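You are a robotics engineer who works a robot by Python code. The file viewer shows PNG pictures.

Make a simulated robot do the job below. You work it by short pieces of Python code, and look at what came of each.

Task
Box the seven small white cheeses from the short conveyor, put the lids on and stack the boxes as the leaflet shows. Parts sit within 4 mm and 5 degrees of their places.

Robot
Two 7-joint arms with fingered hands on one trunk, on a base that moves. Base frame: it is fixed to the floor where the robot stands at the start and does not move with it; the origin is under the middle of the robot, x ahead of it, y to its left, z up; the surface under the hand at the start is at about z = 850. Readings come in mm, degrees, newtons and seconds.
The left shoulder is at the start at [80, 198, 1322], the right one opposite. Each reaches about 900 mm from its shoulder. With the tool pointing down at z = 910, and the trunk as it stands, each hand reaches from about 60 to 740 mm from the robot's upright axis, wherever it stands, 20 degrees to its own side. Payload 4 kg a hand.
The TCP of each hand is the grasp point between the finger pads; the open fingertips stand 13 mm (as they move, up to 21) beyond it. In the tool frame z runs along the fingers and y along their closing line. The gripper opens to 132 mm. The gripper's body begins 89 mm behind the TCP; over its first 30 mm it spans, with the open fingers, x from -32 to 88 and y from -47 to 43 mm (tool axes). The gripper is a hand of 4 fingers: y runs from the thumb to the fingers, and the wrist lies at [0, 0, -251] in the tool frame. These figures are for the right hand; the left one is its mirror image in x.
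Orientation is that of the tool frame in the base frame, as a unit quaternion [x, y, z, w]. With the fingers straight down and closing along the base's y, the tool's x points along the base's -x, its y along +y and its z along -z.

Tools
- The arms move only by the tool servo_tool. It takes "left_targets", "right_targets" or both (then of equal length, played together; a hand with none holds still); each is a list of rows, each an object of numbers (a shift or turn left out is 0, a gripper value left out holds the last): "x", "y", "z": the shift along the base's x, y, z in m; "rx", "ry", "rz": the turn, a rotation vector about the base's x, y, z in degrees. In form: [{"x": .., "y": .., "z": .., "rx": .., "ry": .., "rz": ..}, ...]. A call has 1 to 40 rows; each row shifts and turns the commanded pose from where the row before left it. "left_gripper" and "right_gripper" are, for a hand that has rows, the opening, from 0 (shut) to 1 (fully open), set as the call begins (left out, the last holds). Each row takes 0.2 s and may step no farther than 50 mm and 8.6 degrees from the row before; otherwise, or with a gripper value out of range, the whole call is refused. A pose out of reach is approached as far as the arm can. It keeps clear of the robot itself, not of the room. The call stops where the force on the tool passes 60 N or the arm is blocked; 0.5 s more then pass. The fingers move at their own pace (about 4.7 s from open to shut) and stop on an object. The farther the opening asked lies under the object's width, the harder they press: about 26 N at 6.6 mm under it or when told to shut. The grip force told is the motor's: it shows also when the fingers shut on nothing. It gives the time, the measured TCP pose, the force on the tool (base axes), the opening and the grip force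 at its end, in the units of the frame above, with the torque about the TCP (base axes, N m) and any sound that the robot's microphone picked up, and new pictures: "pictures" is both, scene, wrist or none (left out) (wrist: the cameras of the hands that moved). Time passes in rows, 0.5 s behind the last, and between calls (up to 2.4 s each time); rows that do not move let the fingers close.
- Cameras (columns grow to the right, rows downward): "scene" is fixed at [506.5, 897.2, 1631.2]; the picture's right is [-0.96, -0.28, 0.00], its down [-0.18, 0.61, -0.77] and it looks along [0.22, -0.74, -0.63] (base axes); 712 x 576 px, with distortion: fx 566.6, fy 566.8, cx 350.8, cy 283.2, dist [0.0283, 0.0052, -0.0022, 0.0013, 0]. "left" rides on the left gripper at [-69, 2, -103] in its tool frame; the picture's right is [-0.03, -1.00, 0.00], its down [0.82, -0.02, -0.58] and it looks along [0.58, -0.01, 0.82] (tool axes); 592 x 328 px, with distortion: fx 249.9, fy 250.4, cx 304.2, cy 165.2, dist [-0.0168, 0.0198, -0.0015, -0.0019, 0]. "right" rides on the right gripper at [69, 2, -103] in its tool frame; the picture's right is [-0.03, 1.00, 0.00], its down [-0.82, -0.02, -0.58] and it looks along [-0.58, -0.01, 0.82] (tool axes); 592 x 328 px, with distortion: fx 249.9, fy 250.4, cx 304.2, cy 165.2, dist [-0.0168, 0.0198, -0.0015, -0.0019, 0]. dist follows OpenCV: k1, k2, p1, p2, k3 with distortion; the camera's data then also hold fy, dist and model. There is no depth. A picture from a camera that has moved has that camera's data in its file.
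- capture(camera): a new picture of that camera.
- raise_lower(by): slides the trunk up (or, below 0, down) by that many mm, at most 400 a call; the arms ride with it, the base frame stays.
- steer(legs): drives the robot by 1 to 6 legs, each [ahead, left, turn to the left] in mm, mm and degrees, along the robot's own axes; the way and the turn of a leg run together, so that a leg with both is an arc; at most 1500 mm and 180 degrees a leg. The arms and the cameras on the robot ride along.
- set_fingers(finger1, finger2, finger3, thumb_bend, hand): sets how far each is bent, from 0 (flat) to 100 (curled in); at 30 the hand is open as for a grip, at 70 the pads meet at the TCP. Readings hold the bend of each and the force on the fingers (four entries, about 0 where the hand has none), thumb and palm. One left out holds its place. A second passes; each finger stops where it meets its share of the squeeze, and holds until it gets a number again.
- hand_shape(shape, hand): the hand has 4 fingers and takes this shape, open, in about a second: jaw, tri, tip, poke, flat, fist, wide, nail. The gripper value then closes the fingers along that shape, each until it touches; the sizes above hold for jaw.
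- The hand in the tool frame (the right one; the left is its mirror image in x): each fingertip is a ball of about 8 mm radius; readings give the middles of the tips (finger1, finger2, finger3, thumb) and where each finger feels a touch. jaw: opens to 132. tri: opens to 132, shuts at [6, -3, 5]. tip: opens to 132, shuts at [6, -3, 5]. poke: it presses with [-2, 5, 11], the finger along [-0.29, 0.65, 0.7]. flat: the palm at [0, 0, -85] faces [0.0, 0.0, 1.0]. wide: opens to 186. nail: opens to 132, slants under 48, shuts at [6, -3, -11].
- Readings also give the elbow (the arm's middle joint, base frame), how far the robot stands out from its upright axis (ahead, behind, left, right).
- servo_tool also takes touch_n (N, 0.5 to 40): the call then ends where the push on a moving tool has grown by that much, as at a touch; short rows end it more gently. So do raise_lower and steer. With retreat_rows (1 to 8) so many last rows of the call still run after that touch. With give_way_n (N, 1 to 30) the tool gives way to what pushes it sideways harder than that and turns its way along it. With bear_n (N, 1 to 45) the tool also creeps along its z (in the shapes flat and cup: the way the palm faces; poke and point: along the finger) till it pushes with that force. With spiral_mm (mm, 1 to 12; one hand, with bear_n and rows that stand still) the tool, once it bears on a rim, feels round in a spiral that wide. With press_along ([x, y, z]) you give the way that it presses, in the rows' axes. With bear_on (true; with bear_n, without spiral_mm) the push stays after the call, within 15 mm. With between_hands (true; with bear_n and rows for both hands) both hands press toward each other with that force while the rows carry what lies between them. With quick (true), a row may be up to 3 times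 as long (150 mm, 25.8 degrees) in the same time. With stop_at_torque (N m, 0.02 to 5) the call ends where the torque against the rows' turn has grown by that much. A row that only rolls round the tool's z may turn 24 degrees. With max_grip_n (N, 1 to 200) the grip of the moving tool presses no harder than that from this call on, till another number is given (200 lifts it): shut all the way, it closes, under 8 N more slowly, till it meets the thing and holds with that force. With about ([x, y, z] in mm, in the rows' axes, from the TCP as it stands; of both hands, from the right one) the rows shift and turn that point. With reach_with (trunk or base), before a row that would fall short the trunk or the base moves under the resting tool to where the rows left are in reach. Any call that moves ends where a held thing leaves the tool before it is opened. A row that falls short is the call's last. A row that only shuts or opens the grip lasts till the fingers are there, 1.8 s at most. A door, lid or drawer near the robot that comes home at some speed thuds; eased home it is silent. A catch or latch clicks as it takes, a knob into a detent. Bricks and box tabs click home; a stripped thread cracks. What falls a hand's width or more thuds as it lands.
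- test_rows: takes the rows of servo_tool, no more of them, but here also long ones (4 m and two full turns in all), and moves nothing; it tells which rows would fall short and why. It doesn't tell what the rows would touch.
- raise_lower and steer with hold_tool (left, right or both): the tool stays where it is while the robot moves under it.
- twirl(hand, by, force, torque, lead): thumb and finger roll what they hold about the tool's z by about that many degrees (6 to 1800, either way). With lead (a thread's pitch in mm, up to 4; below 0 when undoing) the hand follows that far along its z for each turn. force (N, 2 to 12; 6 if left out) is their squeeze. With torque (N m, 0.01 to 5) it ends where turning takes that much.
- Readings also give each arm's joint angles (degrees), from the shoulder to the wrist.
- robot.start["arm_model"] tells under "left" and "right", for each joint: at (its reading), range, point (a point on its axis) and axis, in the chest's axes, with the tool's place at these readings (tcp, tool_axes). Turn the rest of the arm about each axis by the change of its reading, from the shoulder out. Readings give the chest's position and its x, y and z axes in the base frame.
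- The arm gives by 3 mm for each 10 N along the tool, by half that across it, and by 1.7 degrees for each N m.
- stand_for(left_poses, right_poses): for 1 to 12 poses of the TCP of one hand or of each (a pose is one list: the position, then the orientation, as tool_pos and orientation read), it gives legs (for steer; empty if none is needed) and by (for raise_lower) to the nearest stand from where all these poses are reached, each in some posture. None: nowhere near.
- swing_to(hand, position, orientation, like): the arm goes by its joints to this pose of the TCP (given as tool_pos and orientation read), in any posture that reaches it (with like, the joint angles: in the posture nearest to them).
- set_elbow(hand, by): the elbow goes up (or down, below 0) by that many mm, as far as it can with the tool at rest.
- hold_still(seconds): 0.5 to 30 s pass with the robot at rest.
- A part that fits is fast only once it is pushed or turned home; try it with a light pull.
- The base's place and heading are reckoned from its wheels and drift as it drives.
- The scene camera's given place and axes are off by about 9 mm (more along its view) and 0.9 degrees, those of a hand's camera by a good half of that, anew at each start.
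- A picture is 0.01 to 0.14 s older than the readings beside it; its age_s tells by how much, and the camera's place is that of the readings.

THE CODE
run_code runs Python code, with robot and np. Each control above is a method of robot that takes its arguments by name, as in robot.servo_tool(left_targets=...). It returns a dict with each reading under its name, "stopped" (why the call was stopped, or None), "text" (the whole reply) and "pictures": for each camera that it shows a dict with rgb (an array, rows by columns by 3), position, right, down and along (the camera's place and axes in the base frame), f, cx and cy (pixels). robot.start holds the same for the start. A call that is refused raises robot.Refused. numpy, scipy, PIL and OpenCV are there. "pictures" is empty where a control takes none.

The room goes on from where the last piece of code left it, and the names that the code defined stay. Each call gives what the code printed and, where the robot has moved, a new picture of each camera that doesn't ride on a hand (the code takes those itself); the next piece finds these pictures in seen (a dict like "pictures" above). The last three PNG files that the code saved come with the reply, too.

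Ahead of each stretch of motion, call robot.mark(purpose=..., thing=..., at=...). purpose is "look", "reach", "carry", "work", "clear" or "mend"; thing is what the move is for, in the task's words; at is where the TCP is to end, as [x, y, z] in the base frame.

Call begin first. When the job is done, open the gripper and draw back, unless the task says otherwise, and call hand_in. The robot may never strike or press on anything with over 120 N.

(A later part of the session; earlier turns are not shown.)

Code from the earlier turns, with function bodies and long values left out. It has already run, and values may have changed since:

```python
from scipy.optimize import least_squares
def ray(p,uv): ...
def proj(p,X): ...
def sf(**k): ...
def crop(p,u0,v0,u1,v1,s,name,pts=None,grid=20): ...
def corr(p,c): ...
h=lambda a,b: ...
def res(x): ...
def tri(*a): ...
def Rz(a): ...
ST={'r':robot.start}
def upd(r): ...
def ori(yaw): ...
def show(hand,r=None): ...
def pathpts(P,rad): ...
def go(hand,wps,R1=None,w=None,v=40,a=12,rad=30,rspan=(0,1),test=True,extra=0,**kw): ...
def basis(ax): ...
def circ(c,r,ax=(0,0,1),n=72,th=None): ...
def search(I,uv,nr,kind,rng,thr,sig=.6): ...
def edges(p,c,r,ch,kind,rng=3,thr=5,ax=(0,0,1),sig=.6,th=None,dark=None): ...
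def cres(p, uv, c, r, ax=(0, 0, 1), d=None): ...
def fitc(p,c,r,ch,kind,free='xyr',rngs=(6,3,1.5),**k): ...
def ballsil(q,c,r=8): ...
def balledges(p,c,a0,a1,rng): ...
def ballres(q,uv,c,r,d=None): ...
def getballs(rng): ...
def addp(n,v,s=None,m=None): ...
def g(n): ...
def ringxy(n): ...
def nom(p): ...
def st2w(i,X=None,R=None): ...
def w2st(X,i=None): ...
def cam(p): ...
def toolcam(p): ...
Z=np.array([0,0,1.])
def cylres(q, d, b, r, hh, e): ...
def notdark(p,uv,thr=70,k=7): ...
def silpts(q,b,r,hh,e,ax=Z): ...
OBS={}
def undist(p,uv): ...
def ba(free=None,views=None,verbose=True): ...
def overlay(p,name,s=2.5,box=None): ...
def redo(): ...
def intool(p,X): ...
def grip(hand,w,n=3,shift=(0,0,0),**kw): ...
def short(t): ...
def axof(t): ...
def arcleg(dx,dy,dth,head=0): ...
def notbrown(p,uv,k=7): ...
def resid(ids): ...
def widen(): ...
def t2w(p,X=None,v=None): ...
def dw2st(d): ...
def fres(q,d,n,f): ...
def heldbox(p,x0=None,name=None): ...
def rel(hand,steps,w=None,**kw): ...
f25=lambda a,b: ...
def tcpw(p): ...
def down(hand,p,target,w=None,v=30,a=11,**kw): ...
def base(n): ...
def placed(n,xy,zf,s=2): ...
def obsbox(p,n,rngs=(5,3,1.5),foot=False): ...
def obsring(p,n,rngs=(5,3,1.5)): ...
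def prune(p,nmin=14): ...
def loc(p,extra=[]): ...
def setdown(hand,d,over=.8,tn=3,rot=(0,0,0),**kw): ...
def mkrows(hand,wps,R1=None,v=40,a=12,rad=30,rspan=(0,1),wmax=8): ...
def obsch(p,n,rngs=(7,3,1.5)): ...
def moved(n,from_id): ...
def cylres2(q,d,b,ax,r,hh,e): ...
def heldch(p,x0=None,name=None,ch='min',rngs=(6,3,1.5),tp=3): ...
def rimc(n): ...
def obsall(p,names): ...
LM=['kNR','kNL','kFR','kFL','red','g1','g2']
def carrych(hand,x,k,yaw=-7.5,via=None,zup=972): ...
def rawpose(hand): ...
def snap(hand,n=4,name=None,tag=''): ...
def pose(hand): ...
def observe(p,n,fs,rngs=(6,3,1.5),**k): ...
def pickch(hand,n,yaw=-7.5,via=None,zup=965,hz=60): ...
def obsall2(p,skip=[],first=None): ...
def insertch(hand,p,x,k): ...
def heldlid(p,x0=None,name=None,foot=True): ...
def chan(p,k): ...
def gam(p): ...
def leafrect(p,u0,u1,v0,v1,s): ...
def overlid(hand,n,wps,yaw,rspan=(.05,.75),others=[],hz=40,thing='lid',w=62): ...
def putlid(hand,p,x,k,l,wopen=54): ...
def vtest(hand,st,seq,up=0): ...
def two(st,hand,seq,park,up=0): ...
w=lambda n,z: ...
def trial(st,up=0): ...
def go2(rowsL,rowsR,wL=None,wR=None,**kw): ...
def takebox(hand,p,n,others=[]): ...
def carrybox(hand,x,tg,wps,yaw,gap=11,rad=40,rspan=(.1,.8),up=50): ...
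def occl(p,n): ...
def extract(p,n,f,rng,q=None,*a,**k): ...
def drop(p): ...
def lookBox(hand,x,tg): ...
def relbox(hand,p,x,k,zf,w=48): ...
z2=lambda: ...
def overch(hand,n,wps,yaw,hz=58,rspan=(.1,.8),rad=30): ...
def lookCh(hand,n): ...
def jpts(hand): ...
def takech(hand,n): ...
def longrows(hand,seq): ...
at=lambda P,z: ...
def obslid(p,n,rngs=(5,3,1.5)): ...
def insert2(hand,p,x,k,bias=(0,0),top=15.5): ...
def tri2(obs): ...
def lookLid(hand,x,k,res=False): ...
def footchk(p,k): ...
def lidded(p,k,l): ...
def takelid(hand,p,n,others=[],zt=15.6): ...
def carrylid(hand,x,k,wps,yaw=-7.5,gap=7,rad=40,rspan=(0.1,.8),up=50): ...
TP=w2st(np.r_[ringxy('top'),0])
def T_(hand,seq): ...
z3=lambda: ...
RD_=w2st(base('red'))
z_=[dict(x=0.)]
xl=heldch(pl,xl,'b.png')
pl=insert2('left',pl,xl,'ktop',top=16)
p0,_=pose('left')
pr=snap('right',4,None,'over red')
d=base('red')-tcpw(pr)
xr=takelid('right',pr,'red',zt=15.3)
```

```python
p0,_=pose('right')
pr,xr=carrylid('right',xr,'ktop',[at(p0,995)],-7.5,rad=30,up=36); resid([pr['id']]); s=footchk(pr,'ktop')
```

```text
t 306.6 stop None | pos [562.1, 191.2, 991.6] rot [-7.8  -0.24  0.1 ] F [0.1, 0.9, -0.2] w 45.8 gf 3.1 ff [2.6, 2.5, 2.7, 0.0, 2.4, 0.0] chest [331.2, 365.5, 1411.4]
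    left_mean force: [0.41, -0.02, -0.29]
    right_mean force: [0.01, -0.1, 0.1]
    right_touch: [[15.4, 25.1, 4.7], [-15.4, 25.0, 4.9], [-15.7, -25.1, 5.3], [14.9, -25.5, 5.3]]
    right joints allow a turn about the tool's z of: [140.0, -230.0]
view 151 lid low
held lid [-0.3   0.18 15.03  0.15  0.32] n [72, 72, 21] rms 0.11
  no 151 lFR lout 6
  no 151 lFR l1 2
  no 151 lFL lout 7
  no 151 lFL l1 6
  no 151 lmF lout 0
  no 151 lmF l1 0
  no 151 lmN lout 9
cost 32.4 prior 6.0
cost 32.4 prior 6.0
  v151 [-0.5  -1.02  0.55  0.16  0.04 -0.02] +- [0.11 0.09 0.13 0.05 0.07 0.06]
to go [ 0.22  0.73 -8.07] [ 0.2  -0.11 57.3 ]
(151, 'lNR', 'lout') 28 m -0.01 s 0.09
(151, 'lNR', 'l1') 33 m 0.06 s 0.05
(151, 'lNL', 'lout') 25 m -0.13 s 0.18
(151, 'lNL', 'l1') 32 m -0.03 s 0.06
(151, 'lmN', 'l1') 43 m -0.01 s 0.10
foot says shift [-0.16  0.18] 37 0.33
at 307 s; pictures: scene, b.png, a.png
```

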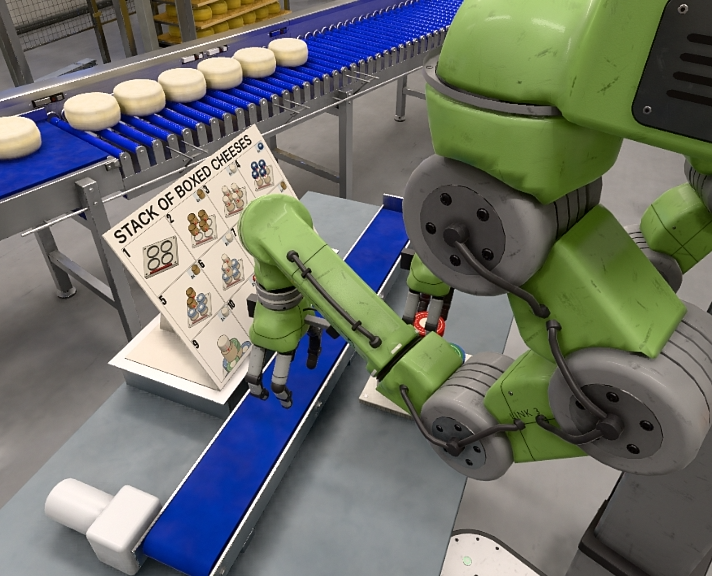

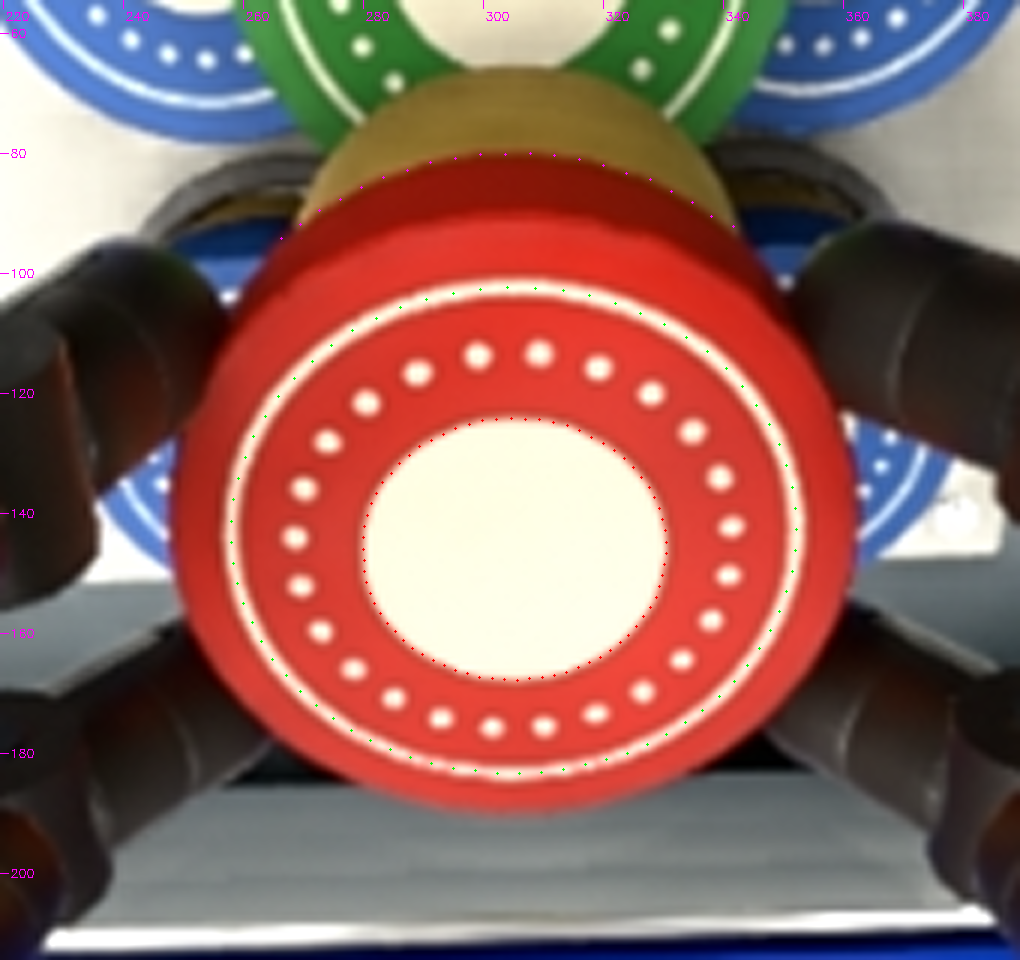

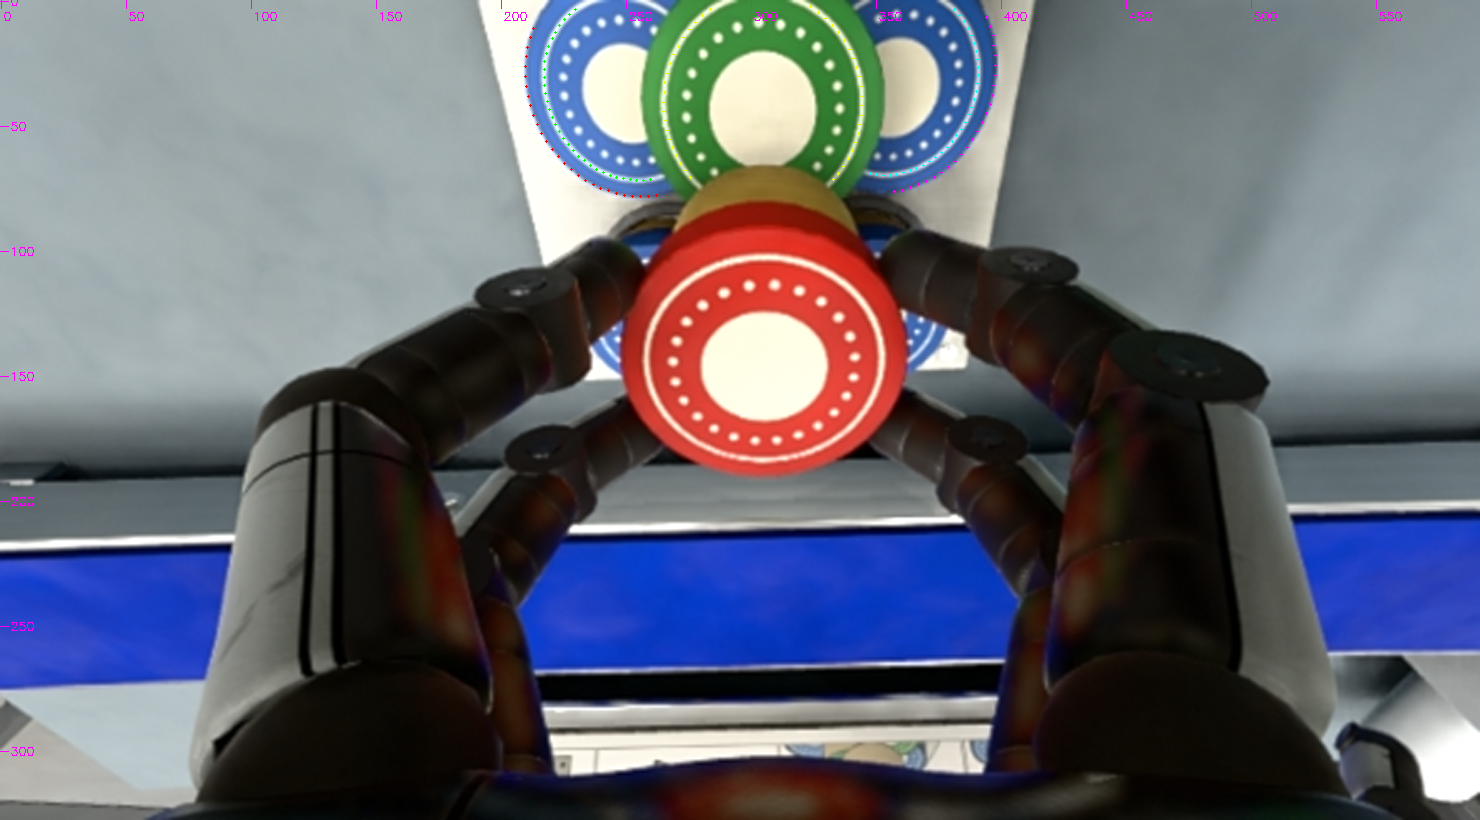

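```python
pr=putlid('right',pr,xr,'ktop','ltop',58)
```

```text
t 307.4 stop None | pos [561.5, 193.5, 986.3] rot [-7.8  -0.24  0.1 ] F [-0.4, 0.2, 0.3] w 45.8 gf 3.6 ff [2.6, 2.4, 2.5, 0.0, 2.4, 0.0] chest [331.5, 364.3, 1414.9]
    right_touch: [[15.6, 26.2, 5.0], [-15.2, 25.2, 5.3], [-14.6, -24.9, 4.8], [15.5, -25.3, 5.5]]
    right joints allow a turn about the tool's z of: [140.0, -230.0]
view 152 lid low
held lid [-0.32  0.17 15.05  0.16  0.29] n [72, 72, 21] rms 0.11
  no 152 lFR lout 7
  no 152 lFR l1 4
  no 152 lFL lout 8
  no 152 lFL l1 7
  no 152 lmF lout 0
  no 152 lmF l1 0
  no 152 lmN lout 7
cost 34.4 prior 7.4
cost 34.4 prior 7.4
  v152 [ 0.59 -0.81  0.99  0.18  0.03 -0.04] +- [0.1  0.08 0.12 0.05 0.07 0.06]
to go [-0.88 -0.77 -2.01] [ 0.21 -0.04 57.3 ]
t 308.1 stop None | pos [562.3, 191.8, 985.5] rot [-7.8  -0.24  0.1 ] F [0.0, -0.5, -0.7] w 45.8 gf 3.6 ff [2.6, 2.4, 2.6, 0.1, 2.4, 0.1] chest [331.6, 366.1, 1416.9]
    right_touch: [[14.6, 24.3, 4.6], [-15.1, 25.6, 5.2], [-14.8, -25.1, 5.2], [15.2, -25.4, 4.9]]
    right joints allow a turn about the tool's z of: [140.0, -230.0]
view 153 lid low
held lid [-0.31  0.17 15.05  0.16  0.3 ] n [72, 72, 21] rms 0.11
  no 153 lFR lout 7
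  no 153 lFR l1 4
  no 153 lFL lout 9
  no 153 lFL l1 8
  no 153 lmF lout 0
  no 153 lmF l1 0
  no 153 lmN lout 6
cost 36.3 prior 7.8
cost 36.3 prior 7.8
  v153 [-0.37 -0.65  0.32  0.21  0.04 -0.05] +- [0.09 0.08 0.12 0.05 0.06 0.06]
to go [ 0.75 -0.1  -1.75] [ 0.24 -0.11 57.3 ]
t 309.6 stop None | pos [562.2, 191.0, 972.4] rot [-7.8  -0.24  0.1 ] F [-0.7, -0.9, 4.1] w 45.8 gf 3.4 ff [2.8, 2.2, 3.1, 0.0, 3.3, 0.0] chest [331.1, 366.2, 1417.1]
    right_touch: [[15.1, 25.2, 5.3], [-14.8, 24.8, 5.1], [-15.1, -25.3, 5.3], [15.1, -24.3, 4.1]]
    right joints allow a turn about the tool's z of: [140.0, -230.0]
view 154 lid low
held lid [-0.18 -0.02 14.36  0.2   0.63] n [72, 72, 19] rms 0.13
  no 154 lFR lout 6
  no 154 lFR l1 8
  no 154 lFL lout 8
  no 154 lFL l1 11
  no 154 lmF lout 0
  no 154 lmF l1 0
  no 154 lmN lout 7
cost 37.7 prior 9.8
cost 37.7 prior 9.8
  v154 [-0.55 -1.05  0.21  0.23 -0.02  0.02] +- [0.08 0.07 0.1  0.05 0.06 0.05]
to go [ 0.18  0.73 11.65] [ 0.3  -0.17 57.3 ]
t 311.9 stop None | pos [562.5, 190.9, 970.6] rot [-7.8  -0.24  0.1 ] F [-0.9, 0.2, 0.6] w 57.6 gf 0.0 ff [0.0, 0.1, 0.1, 0.1, 0.0, 0.0] chest [331.7, 366.2, 1416.9]
    right joints allow a turn about the tool's z of: [140.0, -230.0]
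view 155 lid released
  no 155 lFR lout 10
  no 155 lFR l1 13
  no 155 lFL lout 9
  no 155 lFL l1 12
  no 155 lmF lout 0
  no 155 lmF l1 0
  no 155 lmN lout 7
cost 33.1 prior 7.3
cost 33.1 prior 7.3
  v155 [-1.15 -0.55  0.51  0.18 -0.05 -0.02] +- [0.08 0.06 0.1  0.05 0.06 0.05]
cost 54.6 prior 9.1
  v155 [-1.26 -0.52  0.73  0.16 -0.13 -0.02] +- [0.07 0.06 0.07 0.05 0.06 0.05]
  ltop [559.5  188.36] +- [0.08 0.07]
cost 55.6 prior 9.3
  v155 [-1.26 -0.52  0.73  0.16 -0.13 -0.02] +- [0.07 0.06 0.07 0.05 0.06 0.05]
  ltop [559.5  188.36] +- [0.08 0.07]
lid at [-0.03 -0.58 22.11]
(155, 'lNR', 'lout') 28 m 0.07 s 0.13
(155, 'lNR', 'l1') 34 m 0.14 s 0.05
(155, 'lNL', 'lout') 25 m -0.06 s 0.17
(155, 'lNL', 'l1') 32 m 0.03 s 0.04
(155, 'lmN', 'l1') 44 m 0.02 s 0.08
(155, 'ltop', 'lout') 39 m -0.10 s 0.52
(155, 'ltop', 'l1') 70 m -0.08 s 0.07
held lid [-0.07  0.15 13.21  0.16  0.53] n [72, 72, 21] rms 0.15
seat [ 0.13  0.53 11.46] [ 0.29 -0.23 57.3 ]
at 312 s; pictures: scene, b.png, a.png, c.png
```

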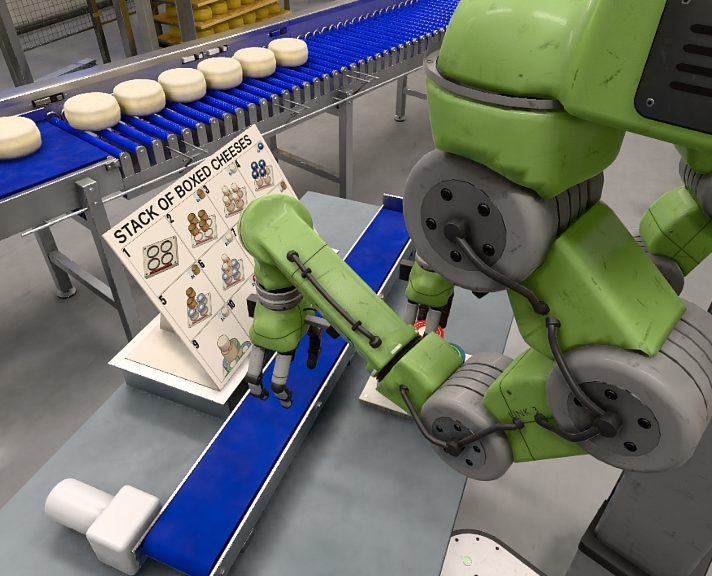

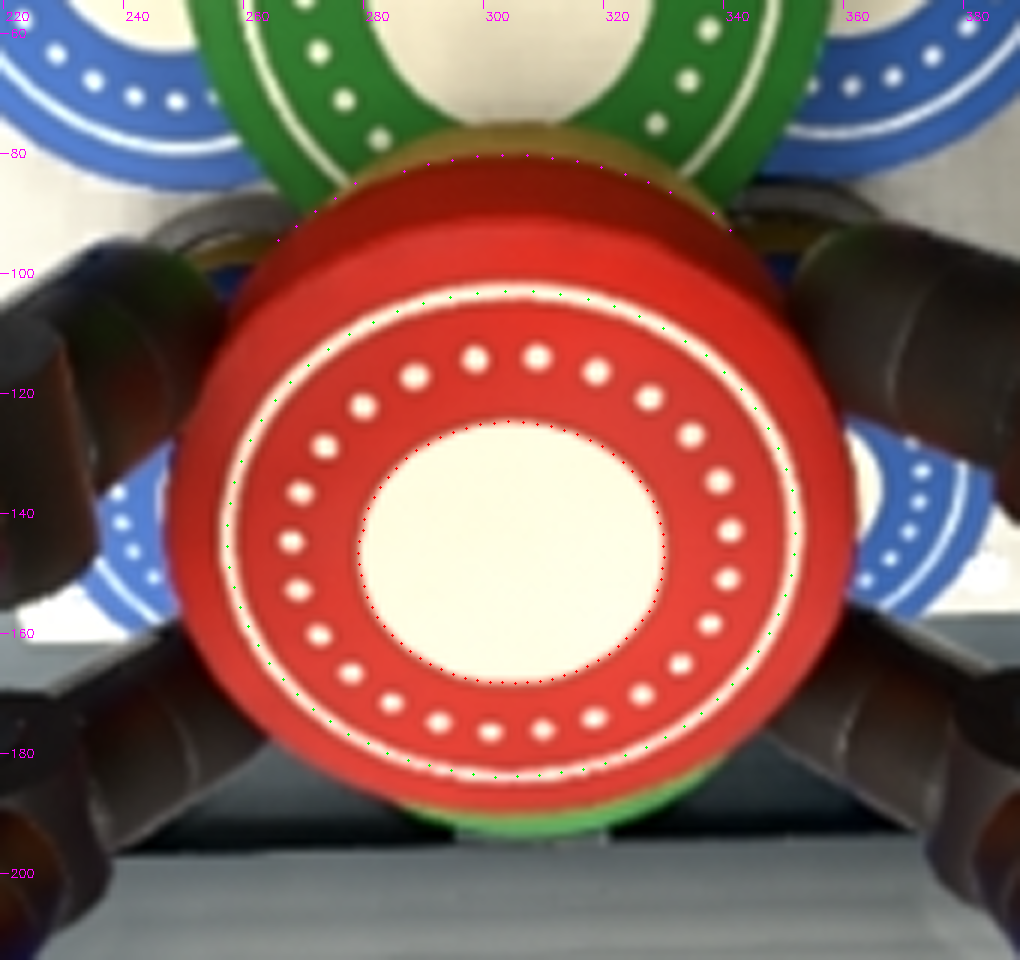

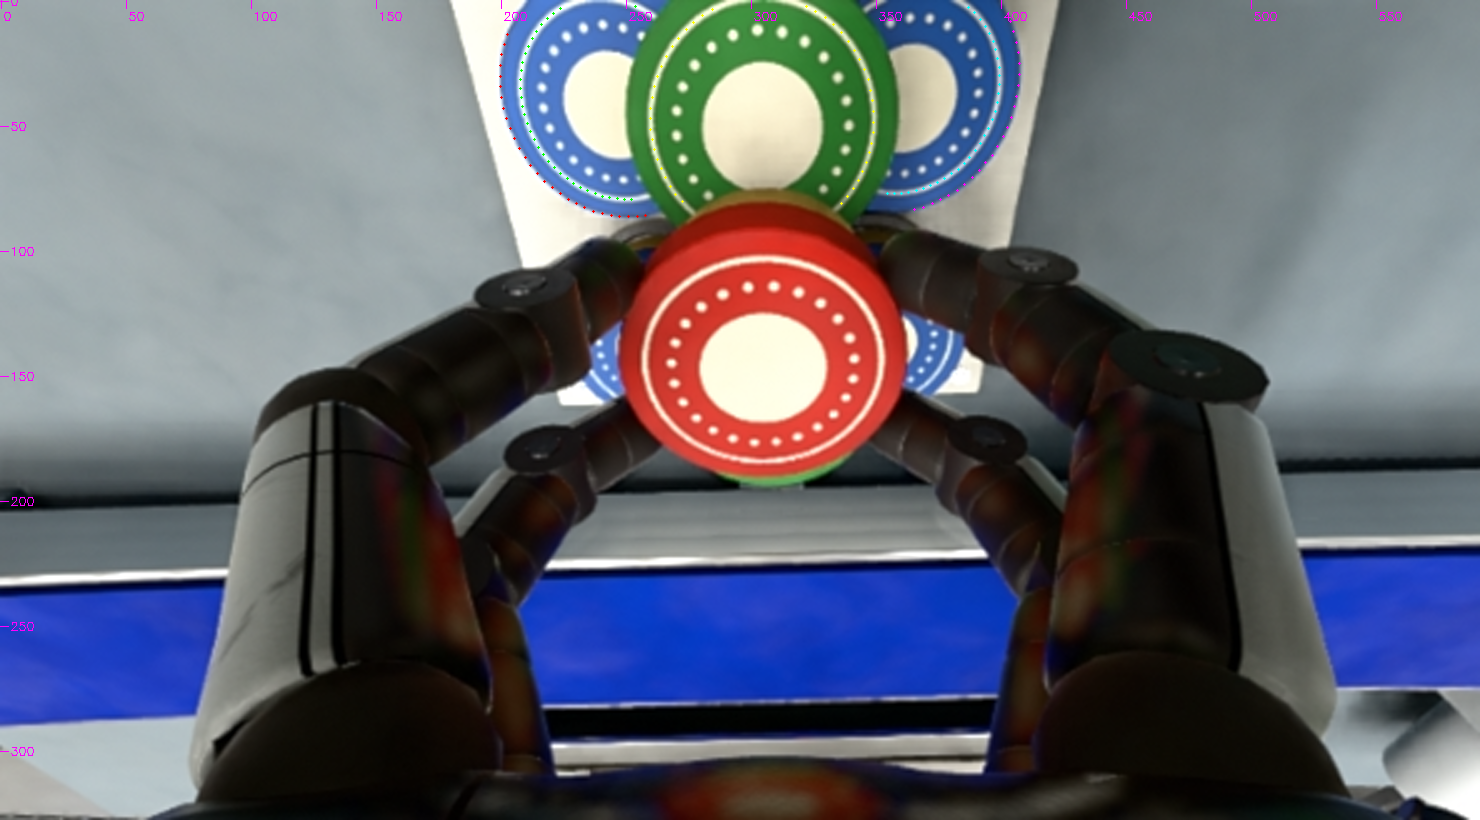

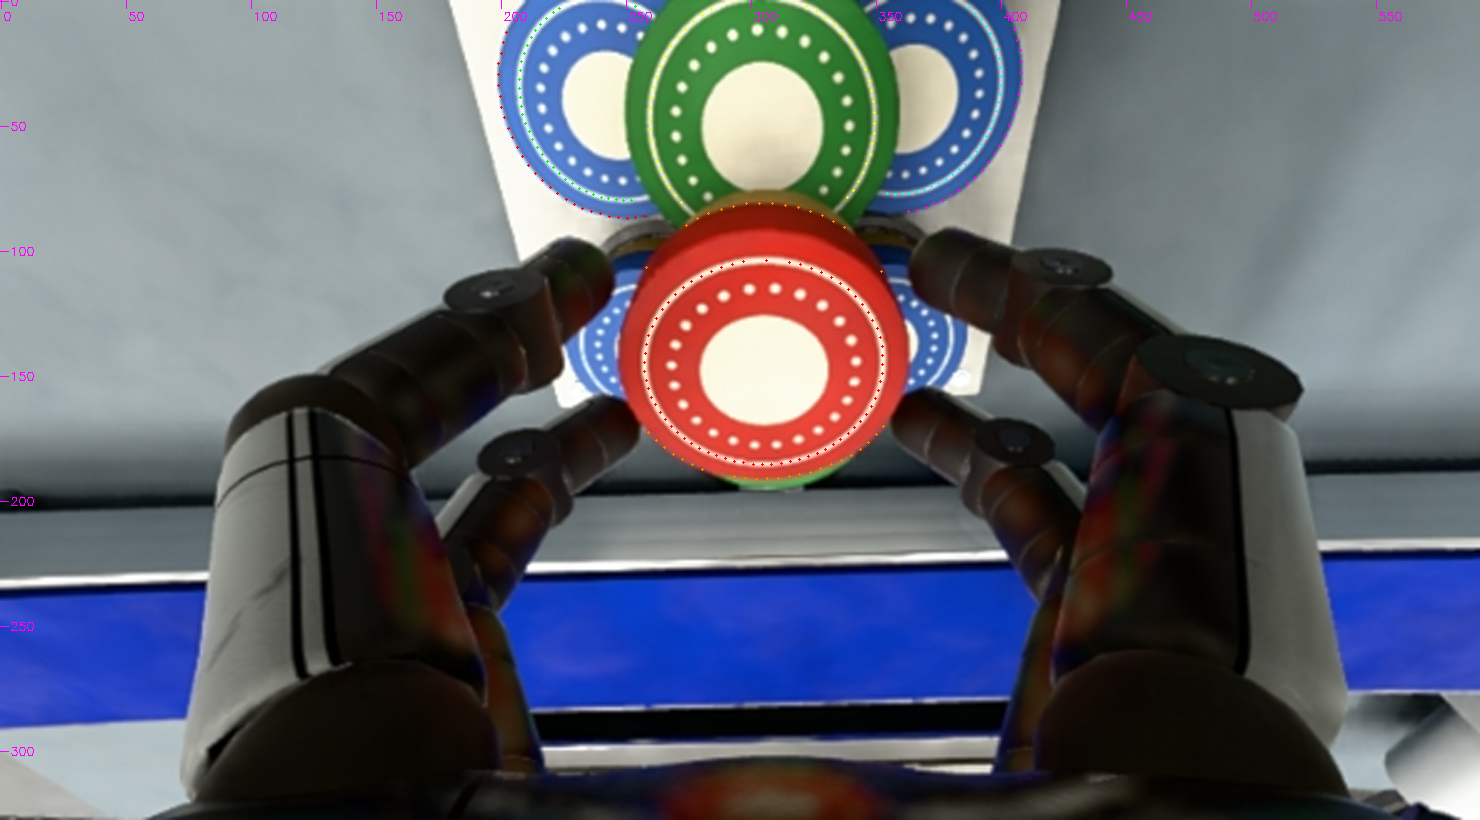

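```python
p0,_=pose('right'); P=[505,30,1060]
robot.mark(purpose='clear',thing='lid',at=P)
go('right',[at(p0,1045),P],ori(62),w=132,rad=30,v=42,a=(11,7),rspan=(.2,1))
pr=snap('right',8,'a.png','final'); print(ST['r']['right_grip_width'])
```

```text
t 314.4 stop None | pos [504.9, 31.0, 1056.7] rot [62.26 -0.08  0.31] F [-0.4, -0.2, 0.3] w 131.4 gf 0.1 ff [0.0, 0.0, 0.0, 0.0, 0.1, 0.1] chest [331.4, 366.1, 1417.0]
    right joints allow a turn about the tool's z of: [250.0, -90.0]
view 156 final
131.4
at 314 s; pictures: scene, a.png
```

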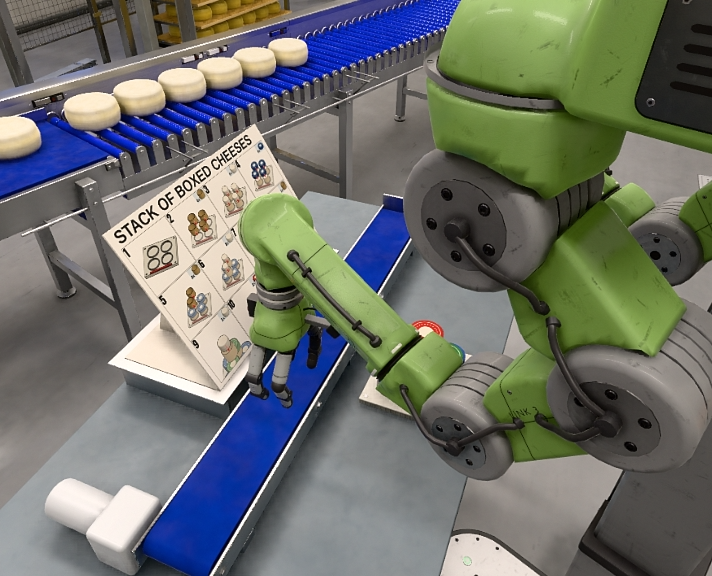

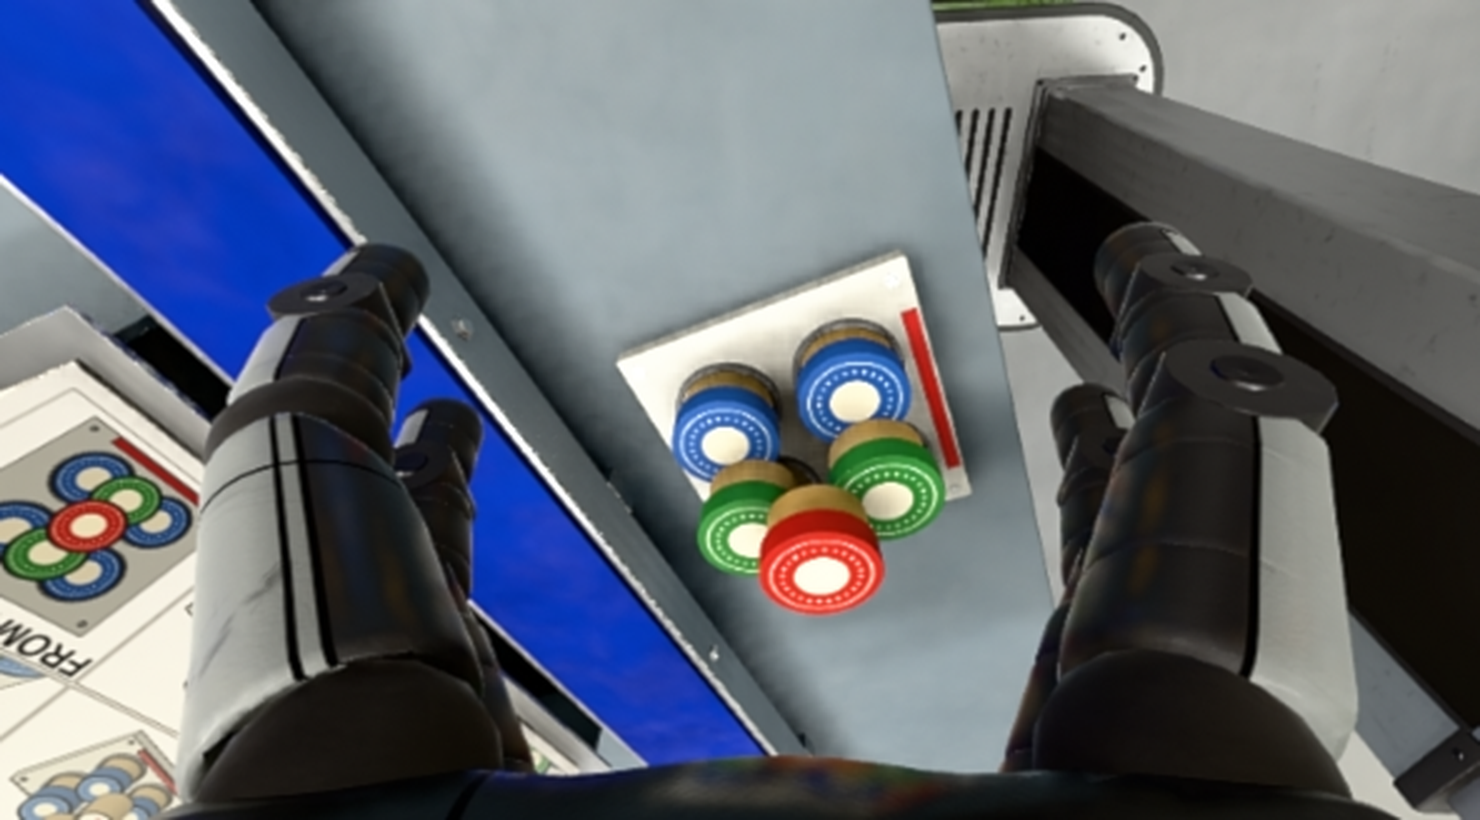

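```python
obsall2(pr); obsall2(pr); resid([pr['id']])
vis=[n for n in LM if (pr['id'],n,'l1') in OBS]
for n in vis:
    q=cam(pr); uv=OBS[(pr['id'],n,'l1')][1]; d=ray(q,uv); c=base(n)+Z*g('hl')
    s=least_squares(lambda x:cres(q,None,c+[x[0],x[1],0],g('rl1'),(0,0,1),d),[0,0],loss='soft_l1',f_scale=.3); print(n,'shift vs map',s.x.round(2))
for n,r_ in [('lFL','rFL'),('lFR','rFR'),('lNL','rNL'),('lNR','rNR'),('lmF','mF'),('lmN','mN'),('ltop','top')]:
    e=base(n)[:2]-ringxy(r_); print(n,e.round(1),np.linalg.norm(e).round(1))
crop(pr,235,90,400,255,6,'b.png',[proj(cam(pr),circ(np.r_[ringxy(r_),base(n)[2]+g('hl')],g('rl1'),n=24)) for n,r_ in [('lFR','rFR'),('lNR','rNR'),('lmF','mF'),('lmN','mN'),('ltop','top')]])
print(ST['r']['left_grip_width'],ST['r']['left_tool_pos'])
```

```text
no 156 lFL lout 0
  no 156 lFL l1 0
  no 156 lNL lout 0
  no 156 lNL l1 0
cost 114.8 prior 14.0
cost 114.8 prior 14.0
  v156 [ 0.35 -1.04  2.21 -0.2   0.06 -0.09] +- [0.24 0.21 0.23 0.06 0.05 0.06]
  no 156 lFL lout 0
  no 156 lFL l1 0
  no 156 lNL lout 0
  no 156 lNL l1 0
cost 111.9 prior 13.6
cost 111.9 prior 13.6
  v156 [ 0.35 -1.09  2.22 -0.19  0.06 -0.09] +- [0.24 0.21 0.23 0.06 0.05 0.06]
(156, 'lFR', 'lout') 32 m -0.37 s 0.38
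(156, 'lFR', 'l1') 53 m -0.02 s 0.16
(156, 'lNR', 'lout') 33 m -0.23 s 0.30
(156, 'lNR', 'l1') 54 m 0.02 s 0.15
(156, 'lmF', 'lout') 34 m 0.05 s 0.30
(156, 'lmF', 'l1') 39 m 0.13 s 0.14
(156, 'lmN', 'lout') 42 m 0.01 s 0.19
(156, 'lmN', 'l1') 49 m 0.10 s 0.15
(156, 'ltop', 'lout') 56 m 0.00 s 0.19
(156, 'ltop', 'l1') 72 m -0.00 s 0.15
lFR shift vs map [0.03 0.33]
lNR shift vs map [-0.12  0.11]
lmF shift vs map [0.35 0.06]
lmN shift vs map [-0.31 -0.16]
ltop shift vs map [ 0.07 -0.28]
lFL [ 1.2 -0.2] 1.2
lFR [ 0.5 -1.1] 1.2
lNL [0.9 2.1] 2.3
lNR [-0.5 -2.2] 2.2
lmF [-0.6  0.8] 1.0
lmN [-1.1  0. ] 1.1
ltop [-0.3 -1.3] 1.3
61.2 [733.3, 385.9, 1019.9]
at 314 s; pictures: b.png
```

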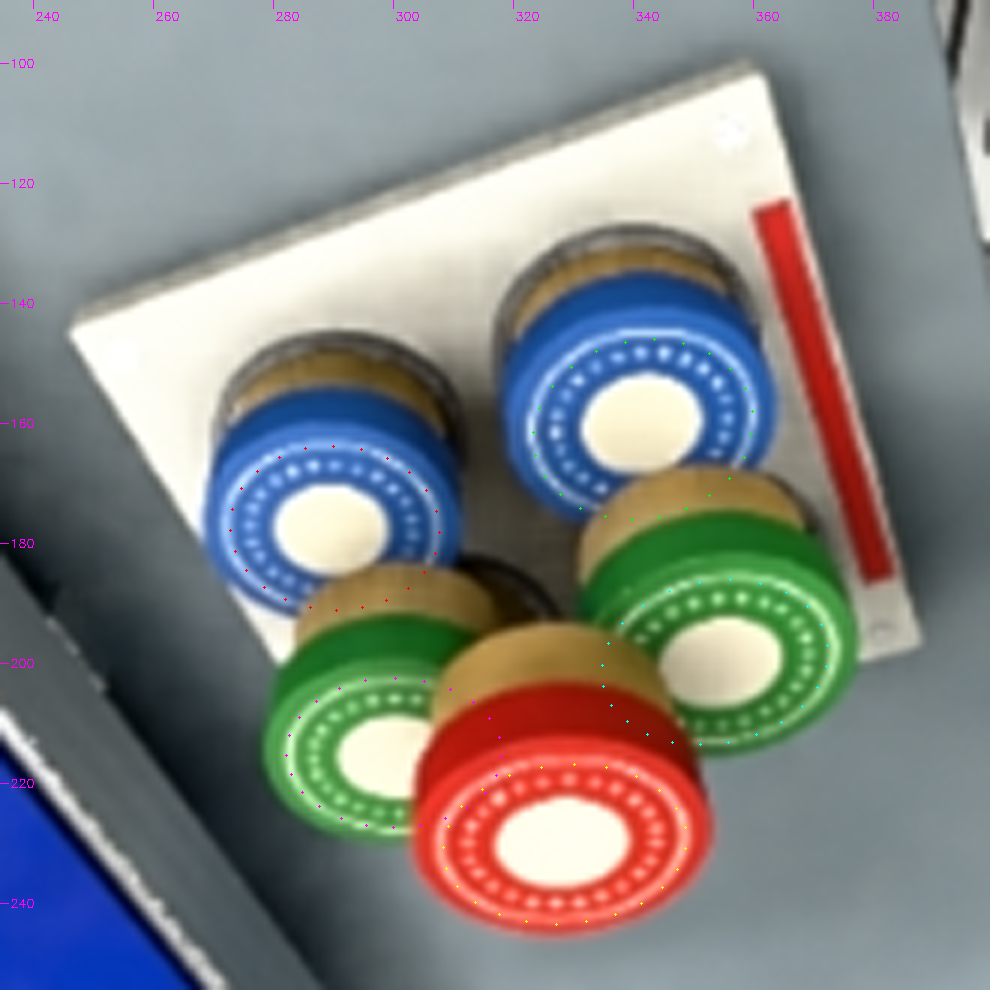

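Request:
hand_in()

```text
Handed in.
```

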